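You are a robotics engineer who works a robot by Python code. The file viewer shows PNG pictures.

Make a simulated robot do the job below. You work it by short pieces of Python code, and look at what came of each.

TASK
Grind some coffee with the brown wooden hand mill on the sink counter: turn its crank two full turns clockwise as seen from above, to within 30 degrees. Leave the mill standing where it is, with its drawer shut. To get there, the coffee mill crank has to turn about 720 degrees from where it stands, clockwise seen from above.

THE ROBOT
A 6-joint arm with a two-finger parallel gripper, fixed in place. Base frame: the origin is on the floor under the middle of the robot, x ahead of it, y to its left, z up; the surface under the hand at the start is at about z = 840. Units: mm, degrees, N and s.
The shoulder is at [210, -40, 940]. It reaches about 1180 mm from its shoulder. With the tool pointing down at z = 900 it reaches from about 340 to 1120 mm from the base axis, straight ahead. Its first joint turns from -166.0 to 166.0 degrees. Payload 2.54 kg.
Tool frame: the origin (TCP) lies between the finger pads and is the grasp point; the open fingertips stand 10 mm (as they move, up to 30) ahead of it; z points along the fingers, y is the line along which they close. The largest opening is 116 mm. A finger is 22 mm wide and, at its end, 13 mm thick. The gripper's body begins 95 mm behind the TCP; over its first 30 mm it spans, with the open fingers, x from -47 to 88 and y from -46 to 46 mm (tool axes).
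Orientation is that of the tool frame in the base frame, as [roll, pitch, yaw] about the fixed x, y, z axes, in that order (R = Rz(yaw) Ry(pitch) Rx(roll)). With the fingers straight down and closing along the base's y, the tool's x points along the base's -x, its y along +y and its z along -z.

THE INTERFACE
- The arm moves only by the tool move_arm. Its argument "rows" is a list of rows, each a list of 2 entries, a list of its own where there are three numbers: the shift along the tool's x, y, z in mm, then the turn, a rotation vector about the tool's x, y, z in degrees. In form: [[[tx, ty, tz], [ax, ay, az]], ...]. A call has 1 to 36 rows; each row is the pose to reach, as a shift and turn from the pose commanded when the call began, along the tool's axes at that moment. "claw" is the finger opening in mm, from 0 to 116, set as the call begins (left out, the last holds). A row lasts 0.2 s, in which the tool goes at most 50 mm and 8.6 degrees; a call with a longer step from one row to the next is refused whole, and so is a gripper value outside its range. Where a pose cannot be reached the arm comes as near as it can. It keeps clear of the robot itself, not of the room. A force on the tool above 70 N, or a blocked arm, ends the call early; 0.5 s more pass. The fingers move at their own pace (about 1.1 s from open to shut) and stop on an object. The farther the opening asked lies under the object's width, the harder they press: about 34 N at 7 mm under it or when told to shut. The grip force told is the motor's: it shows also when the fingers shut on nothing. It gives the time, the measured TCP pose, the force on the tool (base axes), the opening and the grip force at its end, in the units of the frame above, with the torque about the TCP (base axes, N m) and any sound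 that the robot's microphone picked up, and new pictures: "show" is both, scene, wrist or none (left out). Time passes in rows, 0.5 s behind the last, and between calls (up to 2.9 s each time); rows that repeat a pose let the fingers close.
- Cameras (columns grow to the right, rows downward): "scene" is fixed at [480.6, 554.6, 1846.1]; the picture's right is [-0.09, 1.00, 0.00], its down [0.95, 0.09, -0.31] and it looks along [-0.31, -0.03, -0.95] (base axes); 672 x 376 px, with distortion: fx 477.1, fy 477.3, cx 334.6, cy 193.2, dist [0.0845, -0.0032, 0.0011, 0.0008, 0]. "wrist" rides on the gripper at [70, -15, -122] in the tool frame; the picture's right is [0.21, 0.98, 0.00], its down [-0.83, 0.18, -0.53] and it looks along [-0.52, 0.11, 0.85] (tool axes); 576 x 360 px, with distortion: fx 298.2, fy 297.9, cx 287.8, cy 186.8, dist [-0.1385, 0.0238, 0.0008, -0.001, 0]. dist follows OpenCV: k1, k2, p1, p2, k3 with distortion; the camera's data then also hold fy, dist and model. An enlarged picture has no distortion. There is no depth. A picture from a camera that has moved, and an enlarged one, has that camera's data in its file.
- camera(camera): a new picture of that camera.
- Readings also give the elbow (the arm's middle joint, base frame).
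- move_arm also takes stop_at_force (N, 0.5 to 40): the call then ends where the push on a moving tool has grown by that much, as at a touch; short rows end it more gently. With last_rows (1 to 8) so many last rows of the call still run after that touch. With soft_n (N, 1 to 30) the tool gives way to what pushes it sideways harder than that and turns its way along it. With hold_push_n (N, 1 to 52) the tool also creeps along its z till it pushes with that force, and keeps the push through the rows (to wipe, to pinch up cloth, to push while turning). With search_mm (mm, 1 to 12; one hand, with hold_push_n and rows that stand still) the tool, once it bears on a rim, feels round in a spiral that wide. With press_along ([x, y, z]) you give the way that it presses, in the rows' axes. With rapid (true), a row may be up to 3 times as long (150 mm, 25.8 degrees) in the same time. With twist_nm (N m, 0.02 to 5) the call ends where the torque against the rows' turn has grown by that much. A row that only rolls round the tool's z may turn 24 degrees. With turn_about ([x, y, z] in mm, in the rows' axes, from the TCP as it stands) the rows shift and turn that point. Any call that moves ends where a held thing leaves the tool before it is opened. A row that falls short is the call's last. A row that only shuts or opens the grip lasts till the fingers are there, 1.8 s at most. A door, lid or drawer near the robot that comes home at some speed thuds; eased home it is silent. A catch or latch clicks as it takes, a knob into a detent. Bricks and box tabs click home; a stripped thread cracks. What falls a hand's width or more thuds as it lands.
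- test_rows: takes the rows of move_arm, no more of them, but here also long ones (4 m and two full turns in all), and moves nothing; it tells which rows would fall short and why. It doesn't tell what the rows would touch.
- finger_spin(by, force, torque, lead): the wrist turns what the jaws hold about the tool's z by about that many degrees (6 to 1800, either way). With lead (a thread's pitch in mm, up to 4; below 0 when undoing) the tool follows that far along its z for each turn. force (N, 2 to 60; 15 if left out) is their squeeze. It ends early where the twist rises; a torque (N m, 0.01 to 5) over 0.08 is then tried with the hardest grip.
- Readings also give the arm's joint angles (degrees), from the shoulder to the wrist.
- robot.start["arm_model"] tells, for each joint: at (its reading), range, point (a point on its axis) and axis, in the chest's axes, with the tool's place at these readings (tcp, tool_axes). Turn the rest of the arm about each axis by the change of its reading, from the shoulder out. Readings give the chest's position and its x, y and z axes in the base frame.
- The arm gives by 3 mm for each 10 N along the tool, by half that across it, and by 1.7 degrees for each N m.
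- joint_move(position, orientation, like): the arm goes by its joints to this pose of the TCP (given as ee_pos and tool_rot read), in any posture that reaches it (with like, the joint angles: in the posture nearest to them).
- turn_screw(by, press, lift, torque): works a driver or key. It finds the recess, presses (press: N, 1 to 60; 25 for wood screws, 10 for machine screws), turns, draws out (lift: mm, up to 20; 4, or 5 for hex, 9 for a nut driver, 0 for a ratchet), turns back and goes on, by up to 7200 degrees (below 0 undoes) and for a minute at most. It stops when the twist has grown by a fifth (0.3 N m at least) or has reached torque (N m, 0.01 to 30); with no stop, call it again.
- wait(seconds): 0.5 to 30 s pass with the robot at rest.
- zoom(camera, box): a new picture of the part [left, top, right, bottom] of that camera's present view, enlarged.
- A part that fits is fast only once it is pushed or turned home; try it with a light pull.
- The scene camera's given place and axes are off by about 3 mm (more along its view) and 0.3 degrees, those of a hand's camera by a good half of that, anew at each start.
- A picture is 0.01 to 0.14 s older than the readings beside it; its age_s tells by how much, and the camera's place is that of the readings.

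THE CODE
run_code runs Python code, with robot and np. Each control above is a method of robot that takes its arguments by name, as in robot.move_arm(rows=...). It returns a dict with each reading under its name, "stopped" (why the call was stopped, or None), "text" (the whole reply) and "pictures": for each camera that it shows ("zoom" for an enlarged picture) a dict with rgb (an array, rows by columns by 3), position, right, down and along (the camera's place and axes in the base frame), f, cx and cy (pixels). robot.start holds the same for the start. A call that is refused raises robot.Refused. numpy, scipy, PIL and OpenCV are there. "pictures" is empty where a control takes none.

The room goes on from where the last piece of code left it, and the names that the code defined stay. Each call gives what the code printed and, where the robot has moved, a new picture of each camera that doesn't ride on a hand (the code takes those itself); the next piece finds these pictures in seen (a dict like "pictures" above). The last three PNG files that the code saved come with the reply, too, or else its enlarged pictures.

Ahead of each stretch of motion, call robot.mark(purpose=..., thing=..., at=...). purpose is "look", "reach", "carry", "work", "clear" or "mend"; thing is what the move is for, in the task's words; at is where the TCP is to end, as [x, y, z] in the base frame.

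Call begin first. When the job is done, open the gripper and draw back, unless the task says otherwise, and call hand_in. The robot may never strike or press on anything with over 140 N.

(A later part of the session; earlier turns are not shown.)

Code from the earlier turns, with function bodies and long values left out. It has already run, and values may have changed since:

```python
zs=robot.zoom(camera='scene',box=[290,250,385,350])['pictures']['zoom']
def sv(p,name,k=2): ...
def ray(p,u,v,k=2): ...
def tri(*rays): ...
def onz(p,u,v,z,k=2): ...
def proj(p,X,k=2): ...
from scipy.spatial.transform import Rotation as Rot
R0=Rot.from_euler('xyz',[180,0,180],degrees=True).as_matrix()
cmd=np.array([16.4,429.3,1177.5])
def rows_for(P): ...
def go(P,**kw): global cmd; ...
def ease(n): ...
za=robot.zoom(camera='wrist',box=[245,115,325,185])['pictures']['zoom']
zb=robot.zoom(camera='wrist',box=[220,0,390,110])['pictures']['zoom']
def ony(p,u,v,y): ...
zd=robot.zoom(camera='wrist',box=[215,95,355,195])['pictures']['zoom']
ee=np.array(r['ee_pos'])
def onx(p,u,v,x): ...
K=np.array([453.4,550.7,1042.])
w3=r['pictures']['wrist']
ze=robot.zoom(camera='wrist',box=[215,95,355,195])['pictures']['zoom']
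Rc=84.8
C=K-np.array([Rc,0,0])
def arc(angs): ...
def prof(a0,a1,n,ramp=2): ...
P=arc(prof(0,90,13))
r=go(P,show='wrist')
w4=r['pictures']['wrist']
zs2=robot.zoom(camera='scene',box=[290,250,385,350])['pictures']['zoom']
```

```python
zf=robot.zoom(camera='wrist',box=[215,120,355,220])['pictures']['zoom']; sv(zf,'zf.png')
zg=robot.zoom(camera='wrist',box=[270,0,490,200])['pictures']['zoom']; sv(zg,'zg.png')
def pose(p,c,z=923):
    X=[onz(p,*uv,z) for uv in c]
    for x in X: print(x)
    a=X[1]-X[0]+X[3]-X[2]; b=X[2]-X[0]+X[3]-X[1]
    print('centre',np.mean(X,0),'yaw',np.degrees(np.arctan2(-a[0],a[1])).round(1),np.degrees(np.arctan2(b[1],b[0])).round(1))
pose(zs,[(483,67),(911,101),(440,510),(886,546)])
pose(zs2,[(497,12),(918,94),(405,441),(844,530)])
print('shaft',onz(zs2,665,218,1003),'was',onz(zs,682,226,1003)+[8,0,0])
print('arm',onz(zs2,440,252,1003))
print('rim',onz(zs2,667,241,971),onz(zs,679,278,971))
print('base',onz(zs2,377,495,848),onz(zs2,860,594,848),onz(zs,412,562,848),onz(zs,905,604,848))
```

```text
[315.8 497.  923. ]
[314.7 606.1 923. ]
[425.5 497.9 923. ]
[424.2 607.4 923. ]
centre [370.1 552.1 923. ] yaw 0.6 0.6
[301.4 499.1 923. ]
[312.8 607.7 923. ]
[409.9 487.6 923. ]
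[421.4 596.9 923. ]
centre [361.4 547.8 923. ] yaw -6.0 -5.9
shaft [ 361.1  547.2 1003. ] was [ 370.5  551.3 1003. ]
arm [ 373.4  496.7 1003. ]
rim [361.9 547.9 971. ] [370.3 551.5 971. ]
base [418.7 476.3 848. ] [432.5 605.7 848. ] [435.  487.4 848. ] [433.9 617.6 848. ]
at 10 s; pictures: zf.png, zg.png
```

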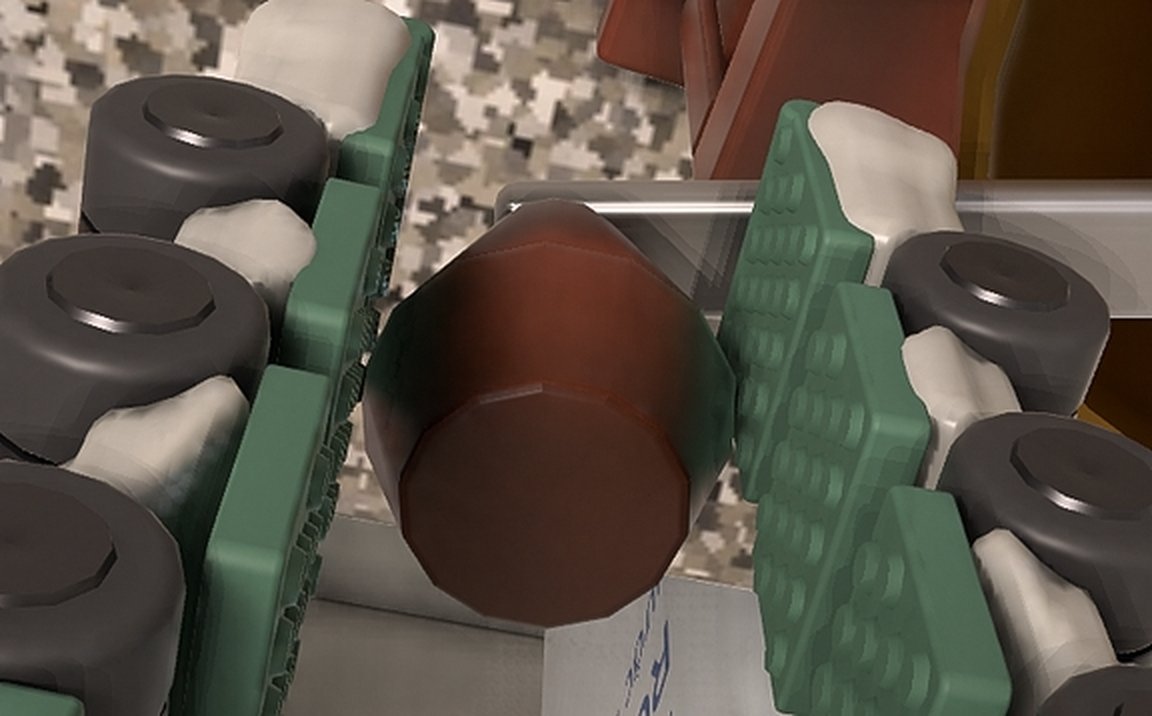

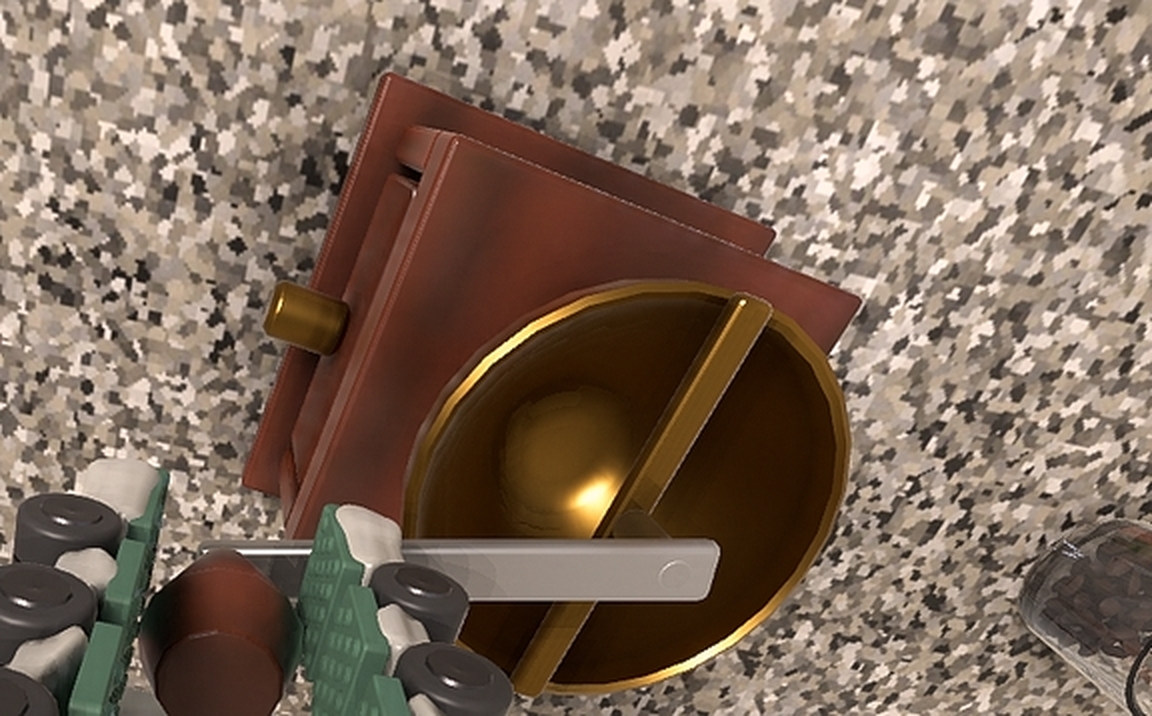

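```python
print('knob (wrist)',onz(zf,545,505,1042),'before',onz(ze,573,566,1042))
print('shaft (wrist)',onz(zg,675,574,1003),'before',onz(zb,599,237,1003))
psi=0.0
def Rpsi(a): return Rot.from_euler('z',a,degrees=True).as_matrix()@R0
def rows2(P,A):
    return [[[float(x) for x in Rpsi(psi).T@(np.array(p)-cmd)],[0,0,float(-(a-psi))]] for p,a in zip(P,A)]
def go2(P,A,**kw):
    global cmd,psi
    r=robot.move_arm(rows=rows2(P,A),**kw)
    if r['stopped']: print('STOPPED',r['stopped'])
    cmd=np.array(P[-1],float); psi=float(A[-1])
    print(r['text']); print('cmd',cmd,psi)
    return r
K2=np.array([379.8,463.6,1042.])
A=[0,0,3,10]+list(prof(10,230,11,ramp=1))
P=[cmd,cmd+(K2-cmd)*0.2,cmd+(K2-cmd)*0.7]+[K2]*(len(A)-3)
print(np.diff(A))
print(robot.test_rows(rows=rows2(P,A))['text'])
```

```text
knob (wrist) [ 377.   462.3 1042. ] before [ 452.2  547.9 1042. ]
shaft (wrist) [ 358.4  547.  1003. ] before [ 367.2  548.5 1003. ]
[ 0.  3.  7. 11. 22. 22. 22. 22. 22. 22. 22. 22. 22. 11.]
every row is in reach
at 10 s; pictures: scene
```

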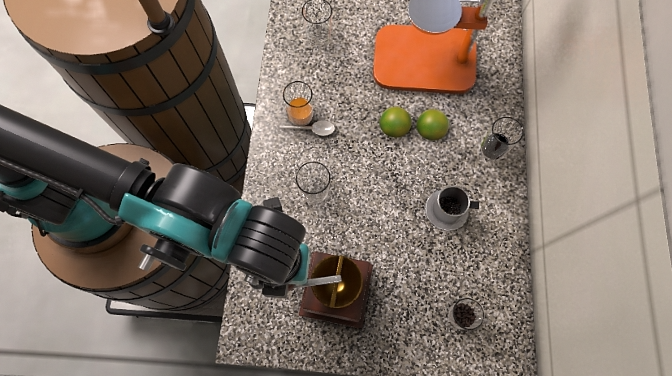

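```python
K2=np.array([379.5,464.8,1042.5])
A=[0,0,4,12]+list(prof(12,230,11,ramp=1))
P=[cmd,cmd+(K2-cmd)*0.15,cmd+(K2-cmd)*0.65]+[K2]*(len(A)-3)
robot.mark(purpose='mend',thing='coffee mill crank knob',at=[float(x) for x in K2])
r=go2(P,A,claw=48,show='wrist')
w5=r['pictures']['wrist']; sv(w5,'w.png')
zh=robot.zoom(camera='wrist',box=[215,100,355,200])['pictures']['zoom']; sv(zh,'zh.png')
zs3=robot.zoom(camera='scene',box=[290,250,385,350])['pictures']['zoom']; sv(zs3,'zs3.png')
```

```text
clock: 14.8
ee_pos: [379.0, 463.1, 1043.7]
tool_rot: [-179.8, -0.1, 50.3]
wrist_force: [0.6, 0.6, 0.3]
torque: [-0.01, 0.02, -0.02]
opening: 48.1
gripper_force: 0.0
joint angles: [-71.4, 5.9, 0.0, 103.6, 0.1, 89.7, -159.0]
elbow: [225.2, 2.9, 1381.5]
joints allow a turn about the tool's z of: [330.0, -10.0]
chest position: [210.2, 1.5, 939.5]
chest axes: [[1.0, 0.0, -0.0005], [0.0, 1.0, -0.0008], [0.0005, 0.0008, 1.0]]
cmd [ 379.5  464.8 1042.5] 230.0
at 15 s; pictures: scene, w.png, zh.png, zs3.png
```

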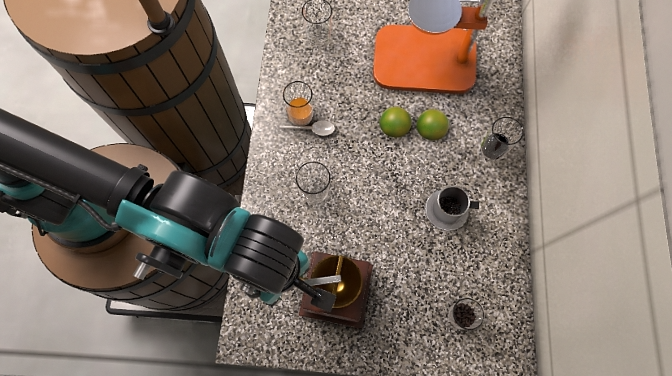

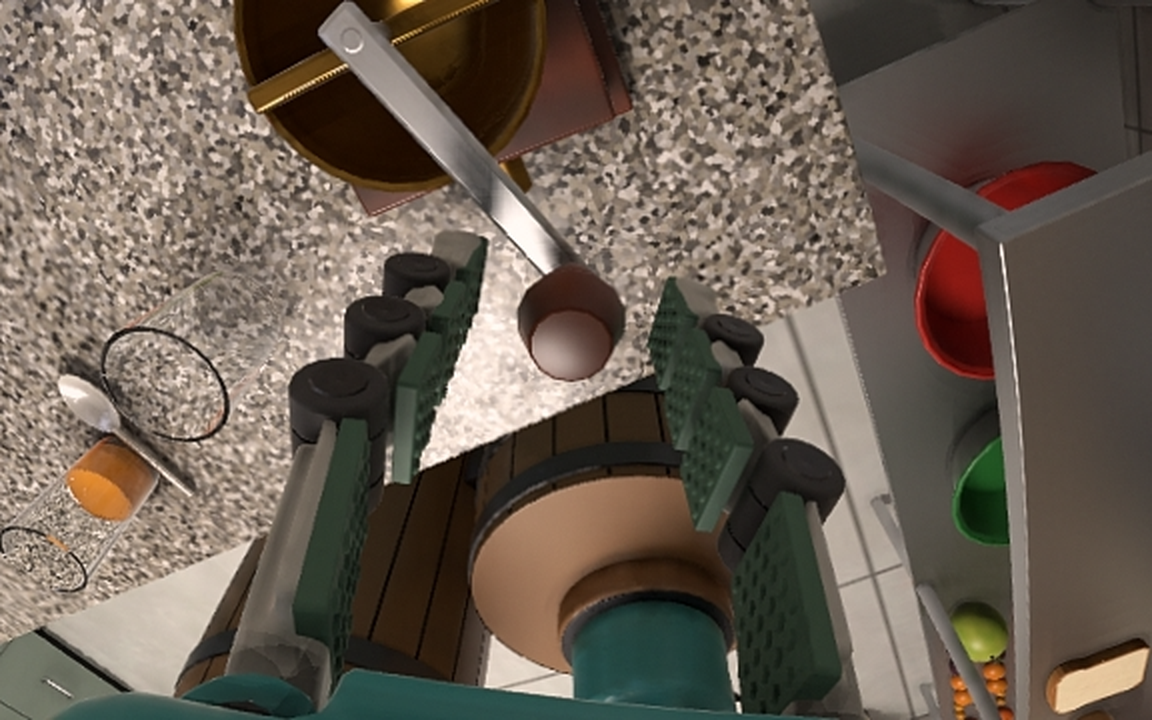

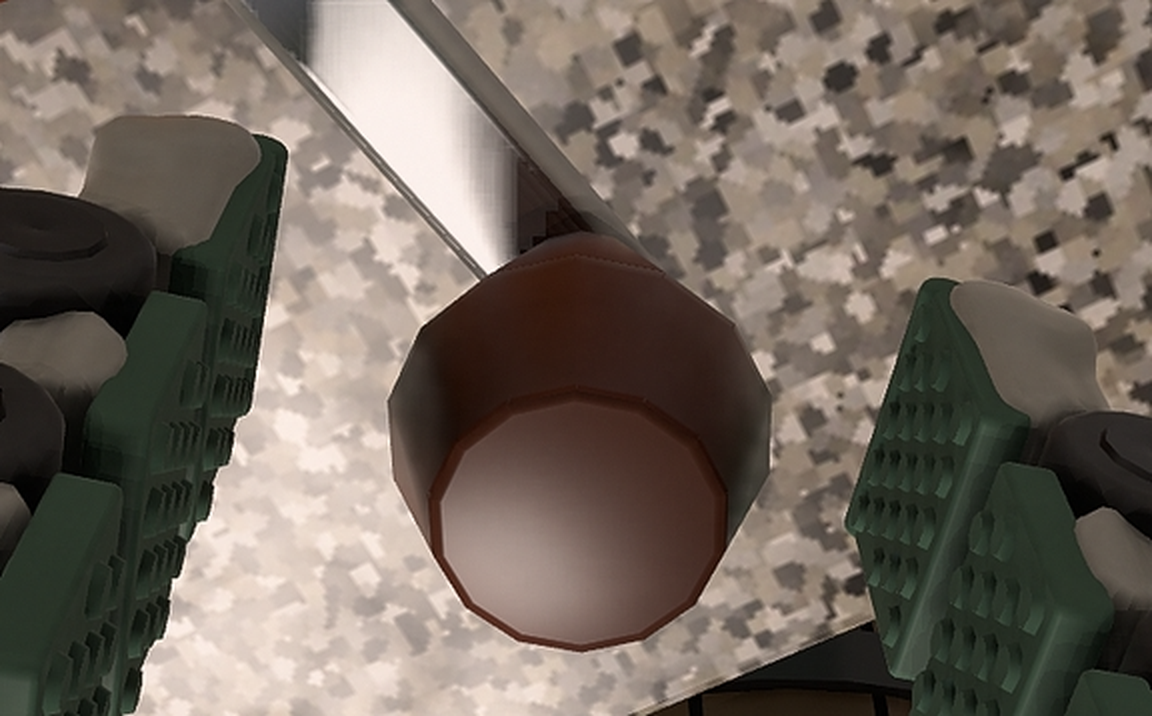

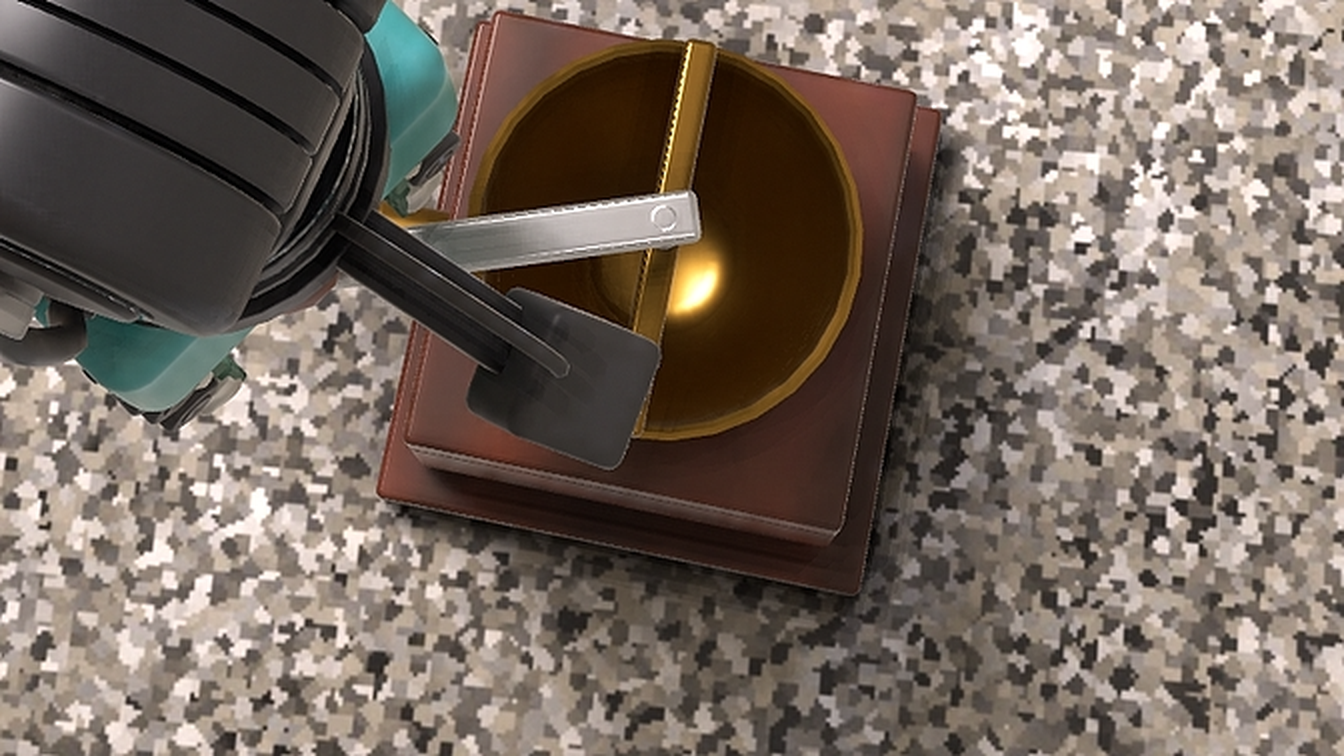

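```python
zi=robot.zoom(camera='wrist',box=[110,0,320,130])['pictures']['zoom']; sv(zi,'zi.png')
import cv2
def rayd(p,u,v,k=2):
    u=(u+0.5)/k-0.5; v=(v+0.5)/k-0.5
    Km=np.array([[p['f'],0,p['cx']],[0,p['fy'],p['cy']],[0,0,1]])
    x,y=cv2.undistortPoints(np.array([[[u,v]]],float),Km,np.array(p['dist']))[0,0]
    d=p['along']+p['right']*x+p['down']*y
    return np.array(p['position'],float),d/np.linalg.norm(d)
def onzd(p,u,v,z):
    o,d=rayd(p,u,v); return o+d*(z-o[2])/d[2]
print('knob',onz(zh,580,518,1042), np.linalg.norm(onz(zh,431,515,1042)-onz(zh,729,515,1042)))
print('shaft',onzd(w5,351,40,1003))
print('scene shaft',onz(zs3,663,217,1003))
print(w5['position'])
```

```text
knob [ 379.5  465.3 1042. ] 20.103824921601223
shaft [ 360.6  549.4 1003. ]
scene shaft [ 360.9  546.8 1003. ]
[ 412.3  525.9 1165.7]
at 15 s; pictures: zi.png
```

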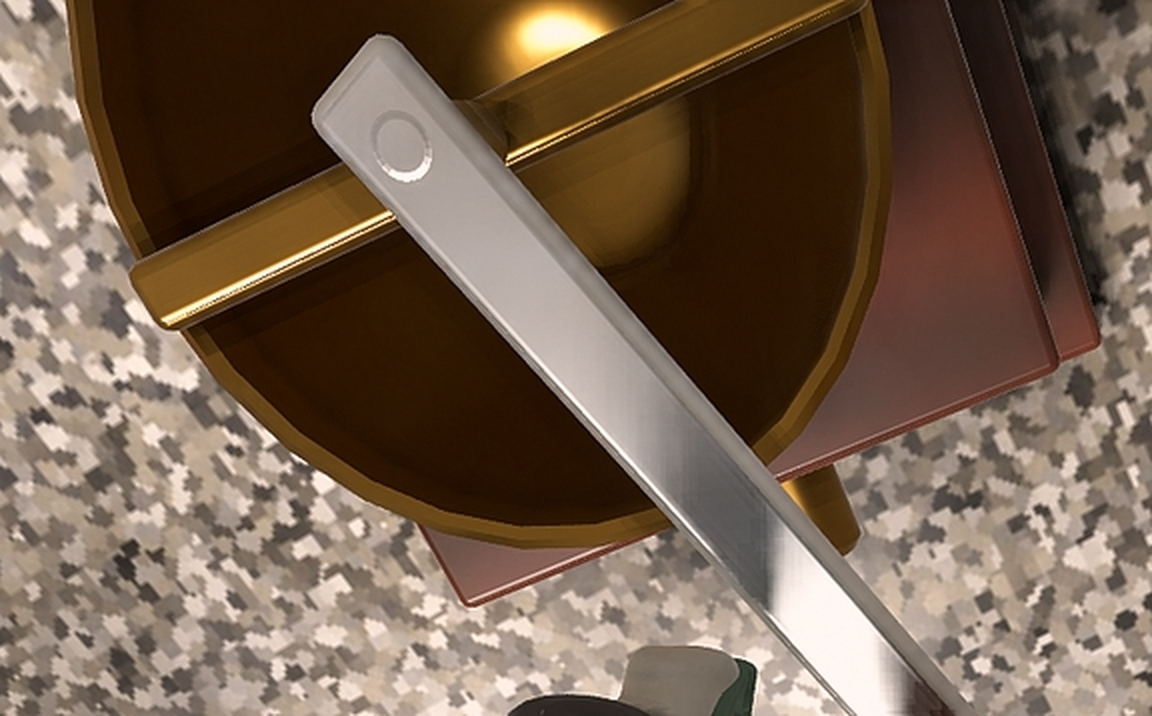

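```python
robot.mark(purpose='reach',thing='coffee mill crank knob',at=[float(x) for x in cmd])
r=go2([cmd],[psi],claw=24.5)
C=np.array([360.2,547.6,1042.5])
def crank(d,n,ramp=2):
    a=prof(0,d,n,ramp)
    return [C+Rot.from_euler('z',-x,degrees=True).apply(cmd-C) for x in a],[psi-x for x in a]
if 25.5<r['opening']<29 and r['gripper_force']>5:
    P,A=crank(130,18)
    print(np.diff(A).min(), robot.test_rows(rows=rows2(P,A))['text'])
    robot.mark(purpose='work',thing='coffee mill crank',at=[float(x) for x in P[-1]])
    r=go2(P,A,show='wrist')
    w6=r['pictures']['wrist']; sv(w6,'w.png')
    zj=robot.zoom(camera='wrist',box=[215,100,355,200])['pictures']['zoom']; sv(zj,'zj.png')
    zs4=robot.zoom(camera='scene',box=[290,250,385,350])['pictures']['zoom']; sv(zs4,'zs4.png')
```

```text
clock: 15.7
ee_pos: [378.7, 462.8, 1043.6]
tool_rot: [-179.9, 0.0, 50.2]
wrist_force: [0.0, -0.9, -0.1]
mean force: [0.14, -0.31, 0.36]
torque: [0.0, -0.01, 0.01]
opening: 27.1
gripper_force: 8.9
joint angles: [-71.4, 5.9, 0.0, 103.6, 0.0, 89.9, -158.8]
elbow: [225.2, 2.9, 1381.5]
joints allow a turn about the tool's z of: [330.0, -10.0]
chest position: [210.2, 1.5, 939.5]
chest axes: [[1.0, 0.0, -0.0006], [0.0, 1.0, -0.0008], [0.0006, 0.0008, 1.0]]
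cmd [ 379.5  464.8 1042.5] 230.0
-8.125 every row is in reach
clock: 19.7
ee_pos: [283.8, 584.5, 1043.5]
tool_rot: [179.9, 0.0, -80.0]
wrist_force: [3.5, -3.2, -0.1]
torque: [-0.02, -0.02, 0.01]
opening: 27.1
gripper_force: 8.6
joint angles: [-83.2, 18.2, 0.0, 100.6, 0.0, 90.0, -16.7]
elbow: [226.8, 98.2, 1362.5]
joints allow a turn about the tool's z of: [180.0, -150.0]
chest position: [210.3, 1.7, 939.5]
chest axes: [[1.0, 0.0, -0.0006], [0.0, 1.0, -0.0011], [0.0006, 0.0011, 1.0]]
cmd [ 284.4  586.  1042.5] 100.0
at 20 s; pictures: scene, w.png, zj.png, zs4.png
```

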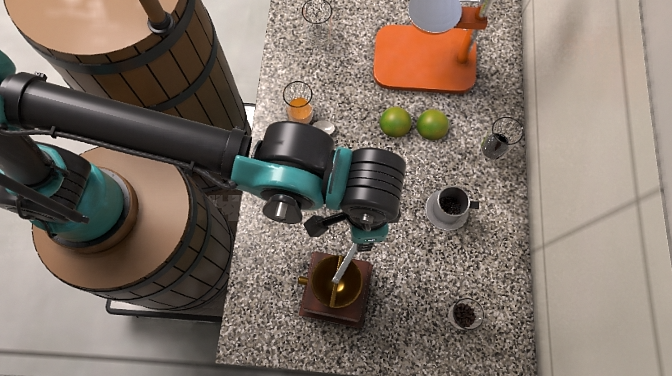

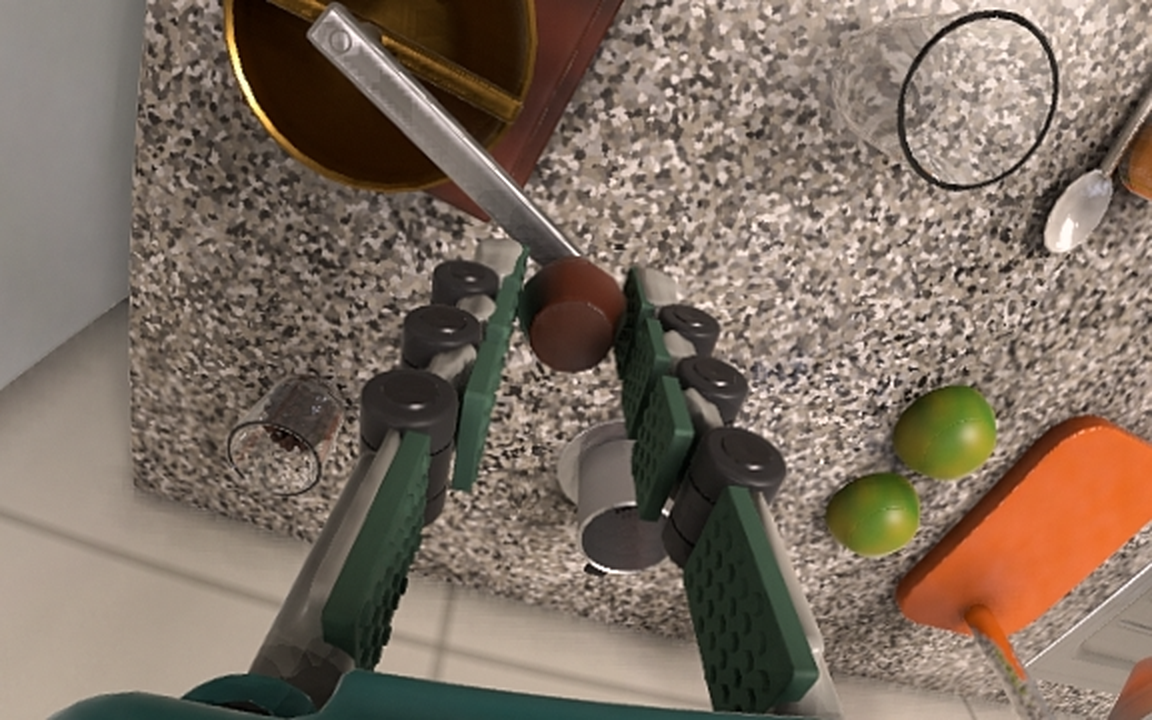

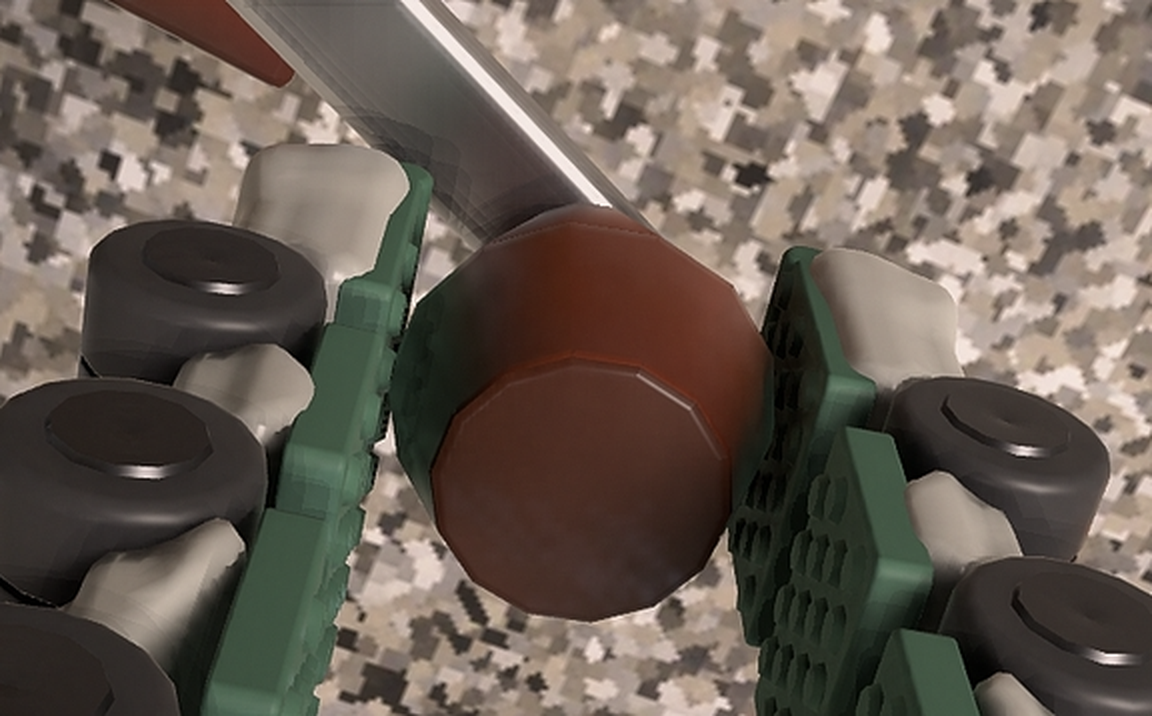

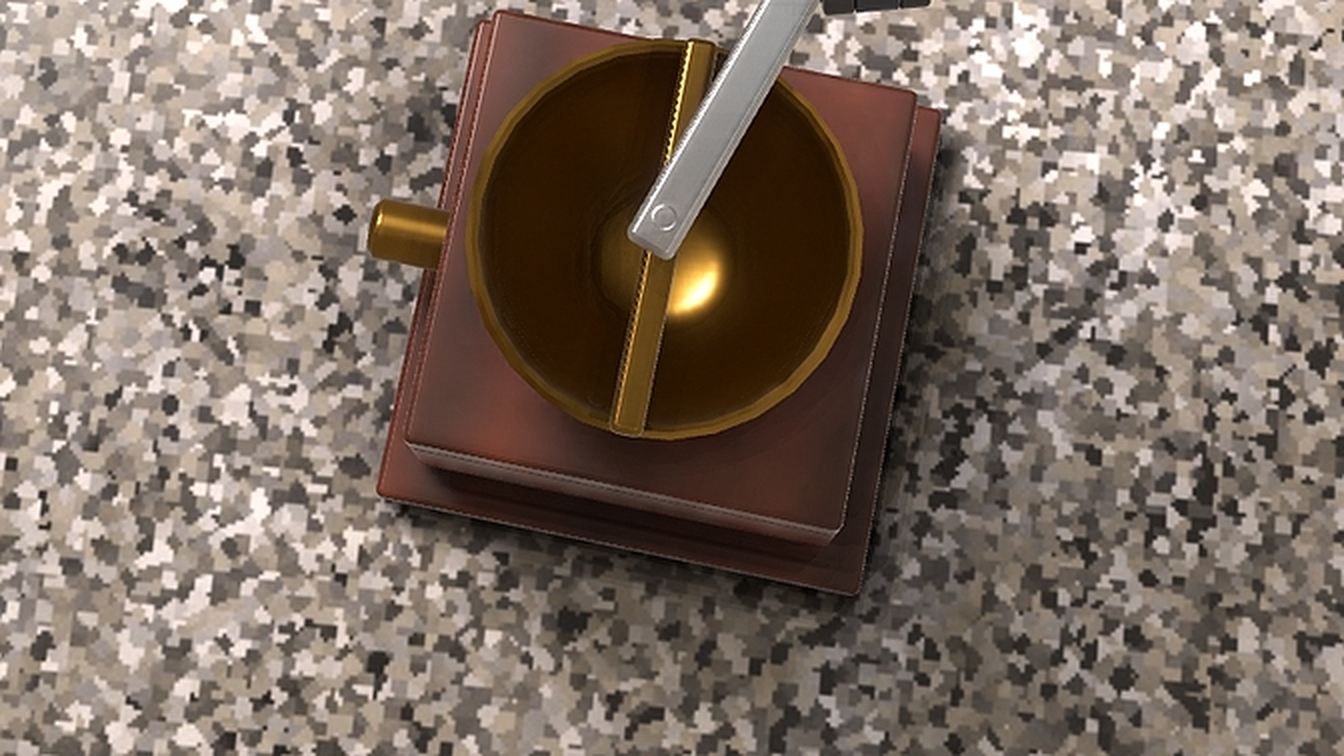

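```python
def bias(ps,b): 
    return Rot.from_euler('z',ps,degrees=True).apply([b[0],b[1],0])
k0=onz(zh,580,518,1042); k1=onz(zj,582,487,1042)
s0=onzd(w5,351,40,1003); s1=onzd(w6,339,40,1003)
print('knob',k0-bias(230,(-2.1,-1.1)),k1-bias(100,(-2.1,-1.1)))
print('shaft raw',onz(zg,675,574,1003),s0,s1)
S=np.array([onz(zg,675,574,1003)+[-.2,-.4,0],s0,s1])[:,:2]
M=[];b=[]
for ps,sx in zip((0,230,100),S):
    c_,s_=np.cos(np.radians(ps)),np.sin(np.radians(ps))
    M+= [[1,0,c_,-s_],[0,1,s_,c_]]; b+=list(sx)
sol=np.linalg.lstsq(np.array(M),np.array(b),rcond=None)[0]; print(sol, np.array(M)@sol-b)
a=onz(zs4,786,5,1003)-onz(zs4,663,217,1003); print(np.degrees(np.arctan2(a[1],a[0])))
```

```text
knob [ 379.  463. 1042.] [ 285.2  582.8 1042. ]
shaft raw [ 358.4  547.  1003. ] [ 360.6  549.4 1003. ] [ 364.9  544.2 1003. ]
[361.3 547.   -2.6  -1.8] [ 0.4 -1.4  0.9  0.8 -1.4  0.6]
154.84208541667533
at 20 s; pictures: none, as the robot has not moved
```

```python
C=np.array([361.8,547.2,1042.5])
def crank(d,n,ramp=2,fix=(0,0,0)):
    a=prof(0,d,n,ramp)
    return [C+Rot.from_euler('z',-x,degrees=True).apply(cmd+np.array(fix)*min(1,(i+1)/3)-C) for i,x in enumerate(a)],[psi-x for x in a]
P,A=crank(195,25,fix=(1.0,-0.5,0))
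t=robot.test_rows(rows=rows2(P,A))['text']; print(np.diff(A).min(), t)
if t.startswith('every'):
    robot.mark(purpose='work',thing='coffee mill crank',at=[float(x) for x in P[-1]])
    r=go2(P,A,show='wrist')
    w7=r['pictures']['wrist']; sv(w7,'w.png')
    zk=robot.zoom(camera='wrist',box=[215,100,355,200])['pictures']['zoom']; sv(zk,'zk.png')
    zs5=robot.zoom(camera='scene',box=[290,250,385,350])['pictures']['zoom']; sv(zs5,'zs5.png')
```

```text
-8.478260869565219 every row is in reach
clock: 25.1
ee_pos: [424.8, 488.5, 1043.4]
tool_rot: [-180.0, -0.2, 84.9]
wrist_force: [3.5, -0.5, 1.6]
torque: [0.03, -0.1, -0.11]
opening: 27.1
gripper_force: 8.8
joint angles: [-67.8, 10.8, 0.0, 102.7, 0.1, 89.7, 163.0]
elbow: [240.7, 36.1, 1378.0]
joints allow a turn about the tool's z of: [10.0, -330.0]
chest position: [210.3, 1.6, 939.5]
chest axes: [[1.0, 0.0, -0.0007], [0.0, 1.0, -0.001], [0.0007, 0.001, 1.0]]
cmd [ 425.7  490.4 1042.5] -95.00000000000003
at 25 s; pictures: scene, w.png, zk.png, zs5.png
```

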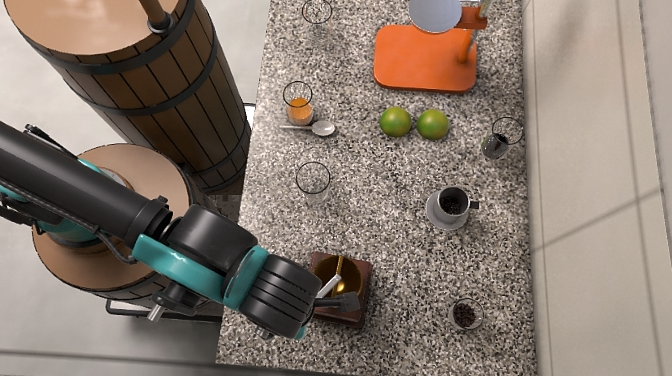

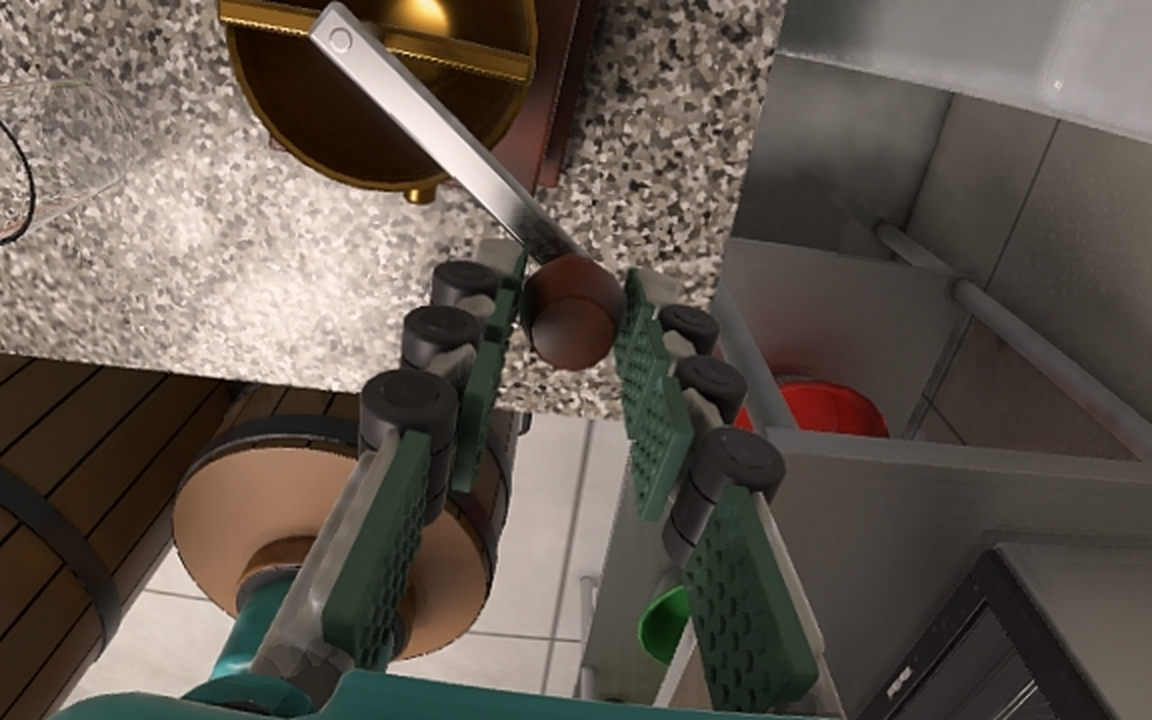

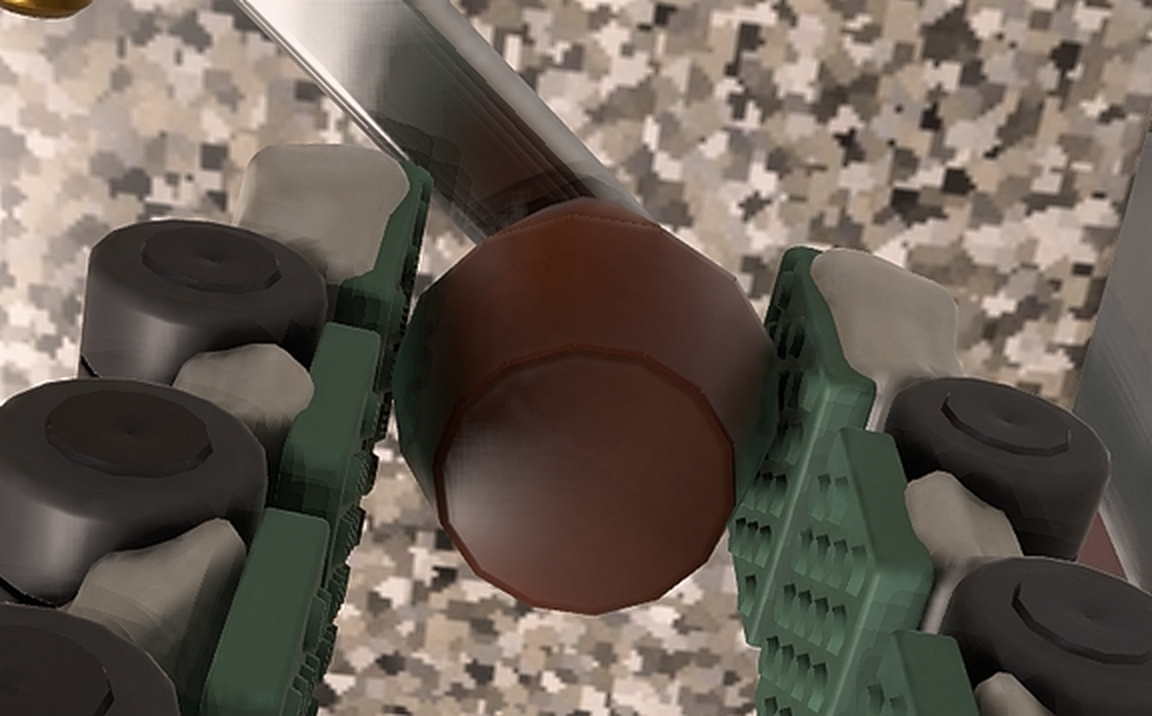

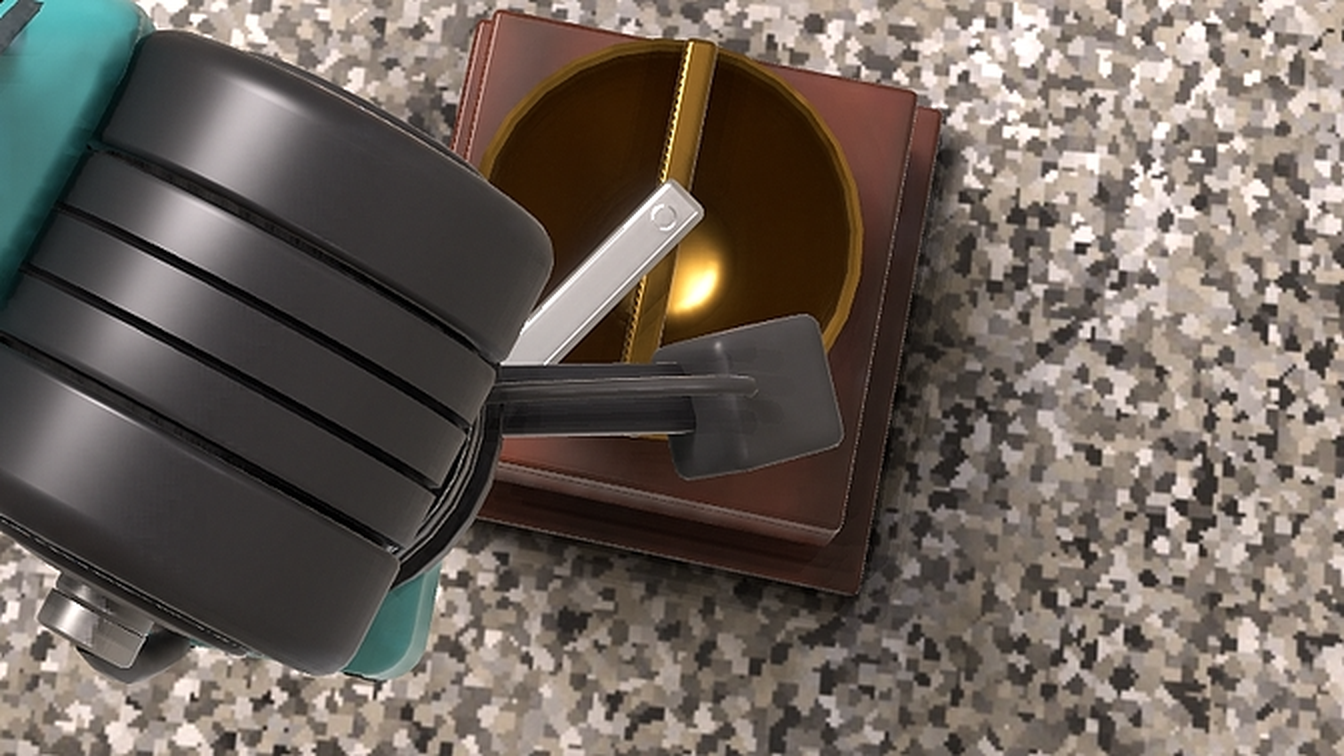

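```python
k2=onz(zk,586,479,1042)-bias(-95,(-2.1,-1.1)); print('knob',k2, 'shaft',onzd(w7,341,39,1003)-bias(-95,(-2.6,-1.8)))
a=onz(zs5,535,343,1003)-onz(zs5,663,217,1003); th=np.degrees(np.arctan2(a[1],a[0])); print(th)
print('centre from knob',k2[:2]-84.7*np.array([np.cos(np.radians(th-.3)),np.sin(np.radians(th-.3))]))
K3=np.array([k2[0]+0.5,k2[1]+1.5,1042.5]); print(K3, np.linalg.norm(K3-C))
assert np.linalg.norm(K3-cmd)<5
A=[psi,psi,psi+8]+list(prof(psi+8,230,15,ramp=1))
P=[cmd,cmd+(K3-cmd)*0.4]+[K3]*(len(A)-2)
t=robot.test_rows(rows=rows2(P,A))['text']; print(np.diff(A).max(), t)
if t.startswith('every'):
    robot.mark(purpose='reach',thing='coffee mill crank knob',at=[float(x) for x in K3])
    r=go2(P,A,claw=44,show='wrist')
    w8=r['pictures']['wrist']; sv(w8,'w.png')
    zl=robot.zoom(camera='wrist',box=[215,100,355,200])['pictures']['zoom']; sv(zl,'zl.png')
```

```text
knob [ 425.8  491.7 1042. ] shaft [ 360.7  546.9 1003. ]
-40.493385371795775
centre from knob [361.6 547.1]
[ 426.3  493.2 1042.5] 84.07717120244801
22.642857142857167 every row is in reach
clock: 29.6
ee_pos: [426.1, 492.1, 1043.7]
tool_rot: [-179.9, 0.2, 50.1]
wrist_force: [-0.4, 0.1, -0.1]
torque: [-0.01, 0.01, 0.0]
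opening: 43.4
gripper_force: 0.0
joint angles: [-67.9, 11.4, 0.0, 102.6, 0.1, 90.0, -162.2]
elbow: [242.7, 39.9, 1376.7]
joints allow a turn about the tool's z of: [330.0, -10.0]
chest position: [210.2, 1.7, 939.5]
chest axes: [[1.0, 0.0, -0.0006], [0.0, 1.0, -0.0011], [0.0006, 0.0011, 1.0]]
cmd [ 426.3  493.2 1042.5] 229.99999999999997
at 30 s; pictures: scene, w.png, zl.png
```

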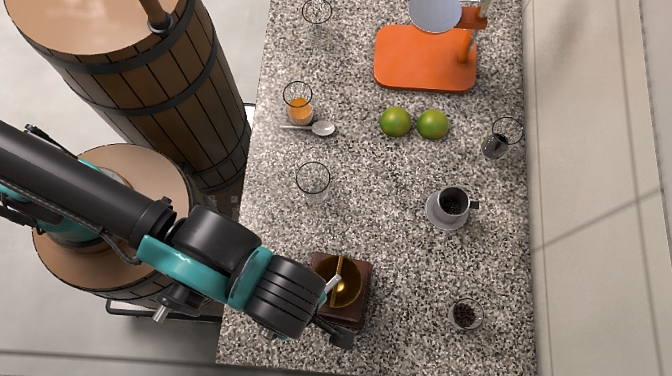

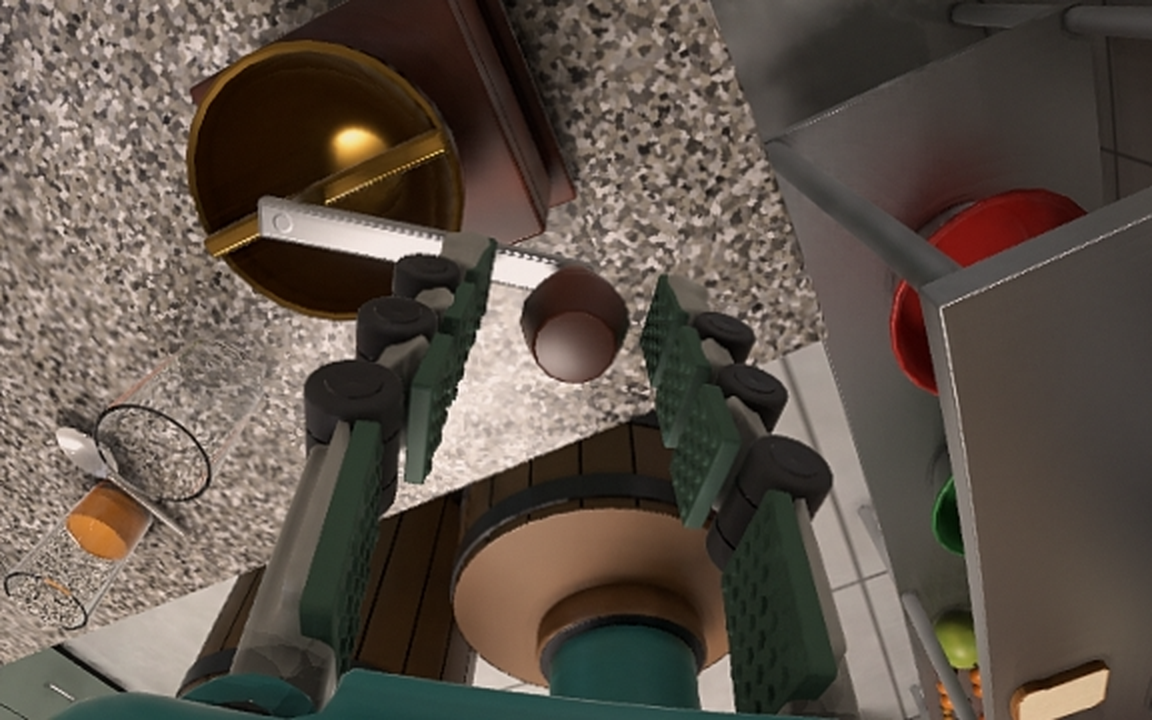

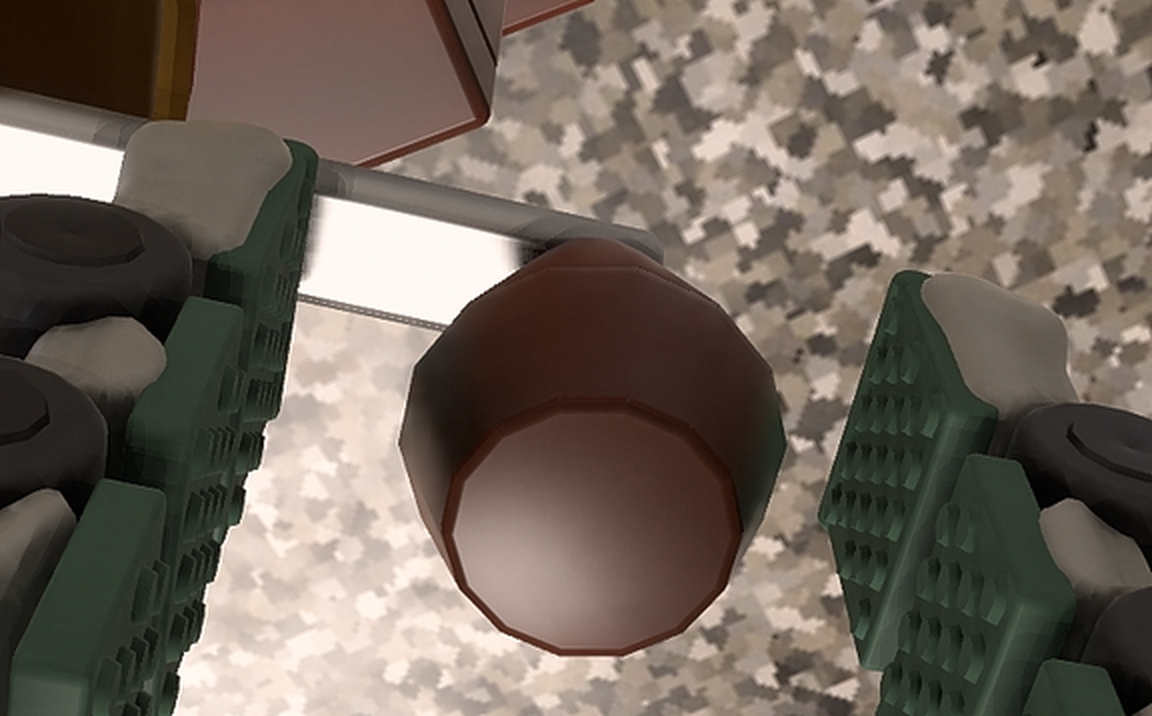

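```python
def rel(p,u,v,ps,ee):
    return Rot.from_euler('z',-ps,degrees=True).apply(onz(p,u,v,1042)-np.array(ee))[:2]
print('now',rel(zl,593,526,230,r['ee_pos']))
print('grip1',rel(ze,573,566,0,[453.1,549.2,1043.1]))
print('pre grip2',rel(zh,580,518,230,[379.0,463.1,1043.7]))
print('held a',rel(zj,582,487,100,[283.8,584.5,1043.5]))
print('held b',rel(zk,586,479,-95,[424.8,488.5,1043.4]))
k3=onz(zl,593,526,1042)-bias(230,(-2.1,-1.1)); print(k3, np.linalg.norm(k3[:2]-(C[:2]-[.5,1.4])))
print('shaft',onzd(w8,281,221,1003)-bias(230,(-2.6,-1.8)))
```

```text
now [-1. -2.]
grip1 [-0.9 -1.3]
pre grip2 [-2. -1.]
held a [-4.  -2.2]
held b [-5.4 -0.4]
[ 424.7  491.8 1042. ] 83.2783569851089
shaft [ 358.7  547.8 1003. ]
at 30 s; pictures: none, as the robot has not moved
```

```python
K4=cmd+Rpsi(psi)@np.array([0,1.1,0])
print(K4,np.linalg.norm(K4-C))
robot.mark(purpose='reach',thing='coffee mill crank knob',at=[float(x) for x in K4])
r=go2([K4,K4,K4],[psi]*3,claw=24.5)
if 25.5<r['opening']<29 and r['gripper_force']>5:
    P,A=crank(324,36)
    t=robot.test_rows(rows=rows2(P,A))['text']; print(np.diff(A).min(), t)
    if t.startswith('every'):
        robot.mark(purpose='work',thing='coffee mill crank',at=[float(x) for x in P[-1]])
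        try:
            r=robot.move_arm(rows=[[[0,0,0],[0,0,float(psi-a)]] for a in A],turn_about=[float(x) for x in Rpsi(psi).T@(C-cmd)],show='wrist')
            cmd=np.array(P[-1]); psi=float(A[-1]); print(r['stopped'],r['text'],cmd,psi)
        except robot.Refused as e:
            print('refused',e)
            for _ in range(2):
                P,A=crank(162,21)
                r=go2(P,A,show='wrist')
                if r['stopped']: break
        w9=r['pictures']['wrist']; sv(w9,'w.png')
        zs6=robot.zoom(camera='scene',box=[290,250,385,350])['pictures']['zoom']; sv(zs6,'zs6.png')
```

```text
[ 427.1  492.5 1042.5] 85.17717076137956
clock: 30.3
ee_pos: [426.9, 491.3, 1043.5]
tool_rot: [-180.0, 0.3, 50.0]
wrist_force: [0.6, 0.4, 0.8]
mean force: [0.18, -0.34, -0.17]
torque: [0.01, 0.01, 0.03]
opening: 27.3
gripper_force: 7.8
joint angles: [-67.8, 11.4, 0.0, 102.7, 0.1, 90.1, -162.2]
elbow: [242.7, 39.9, 1376.7]
joints allow a turn about the tool's z of: [330.0, -10.0]
chest position: [210.3, 1.7, 939.5]
chest axes: [[1.0, 0.0, -0.0006], [0.0, 1.0, -0.001], [0.0006, 0.001, 1.0]]
cmd [ 427.1  492.5 1042.5] 229.99999999999997
-9.529411764705912 every row is in reach
refused row 3 steps farther than a row can; nothing moved
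clock: 34.9
ee_pos: [281.8, 577.4, 1043.2]
tool_rot: [-179.8, -0.1, -112.0]
wrist_force: [-1.0, -2.2, -0.6]
torque: [-0.05, 0.0, -0.07]
opening: 27.3
gripper_force: 9.5
joint angles: [-83.4, 17.4, 0.0, 100.9, -0.1, 90.1, 15.4]
elbow: [224.2, 90.6, 1364.0]
joints allow a turn about the tool's z of: [150.0, -180.0]
chest position: [210.2, 1.2, 939.1]
chest axes: [[1.0, 0.0, -0.0005], [0.0, 1.0, -0.0013], [0.0005, 0.0013, 1.0]]
cmd [ 282.8  579.  1042.5] 67.99999999999997
clock: 39.3
ee_pos: [445.2, 540.9, 1043.7]
tool_rot: [-179.9, 0.1, 85.8]
wrist_force: [-3.7, 1.6, 1.1]
torque: [0.05, 0.01, -0.03]
opening: 27.3
gripper_force: 9.4
joint angles: [-67.9, 18.0, 0.0, 100.6, 0.1, 90.0, 162.1]
elbow: [262.9, 86.4, 1364.5]
joints allow a turn about the tool's z of: [10.0, -330.0]
chest position: [210.2, 1.2, 939.1]
chest axes: [[1.0, 0.0, -0.0005], [0.0, 1.0, -0.0014], [0.0005, 0.0014, 1.0]]
cmd [ 446.8  541.3 1042.5] -94.00000000000003
at 39 s; pictures: scene, w.png, zs6.png
```

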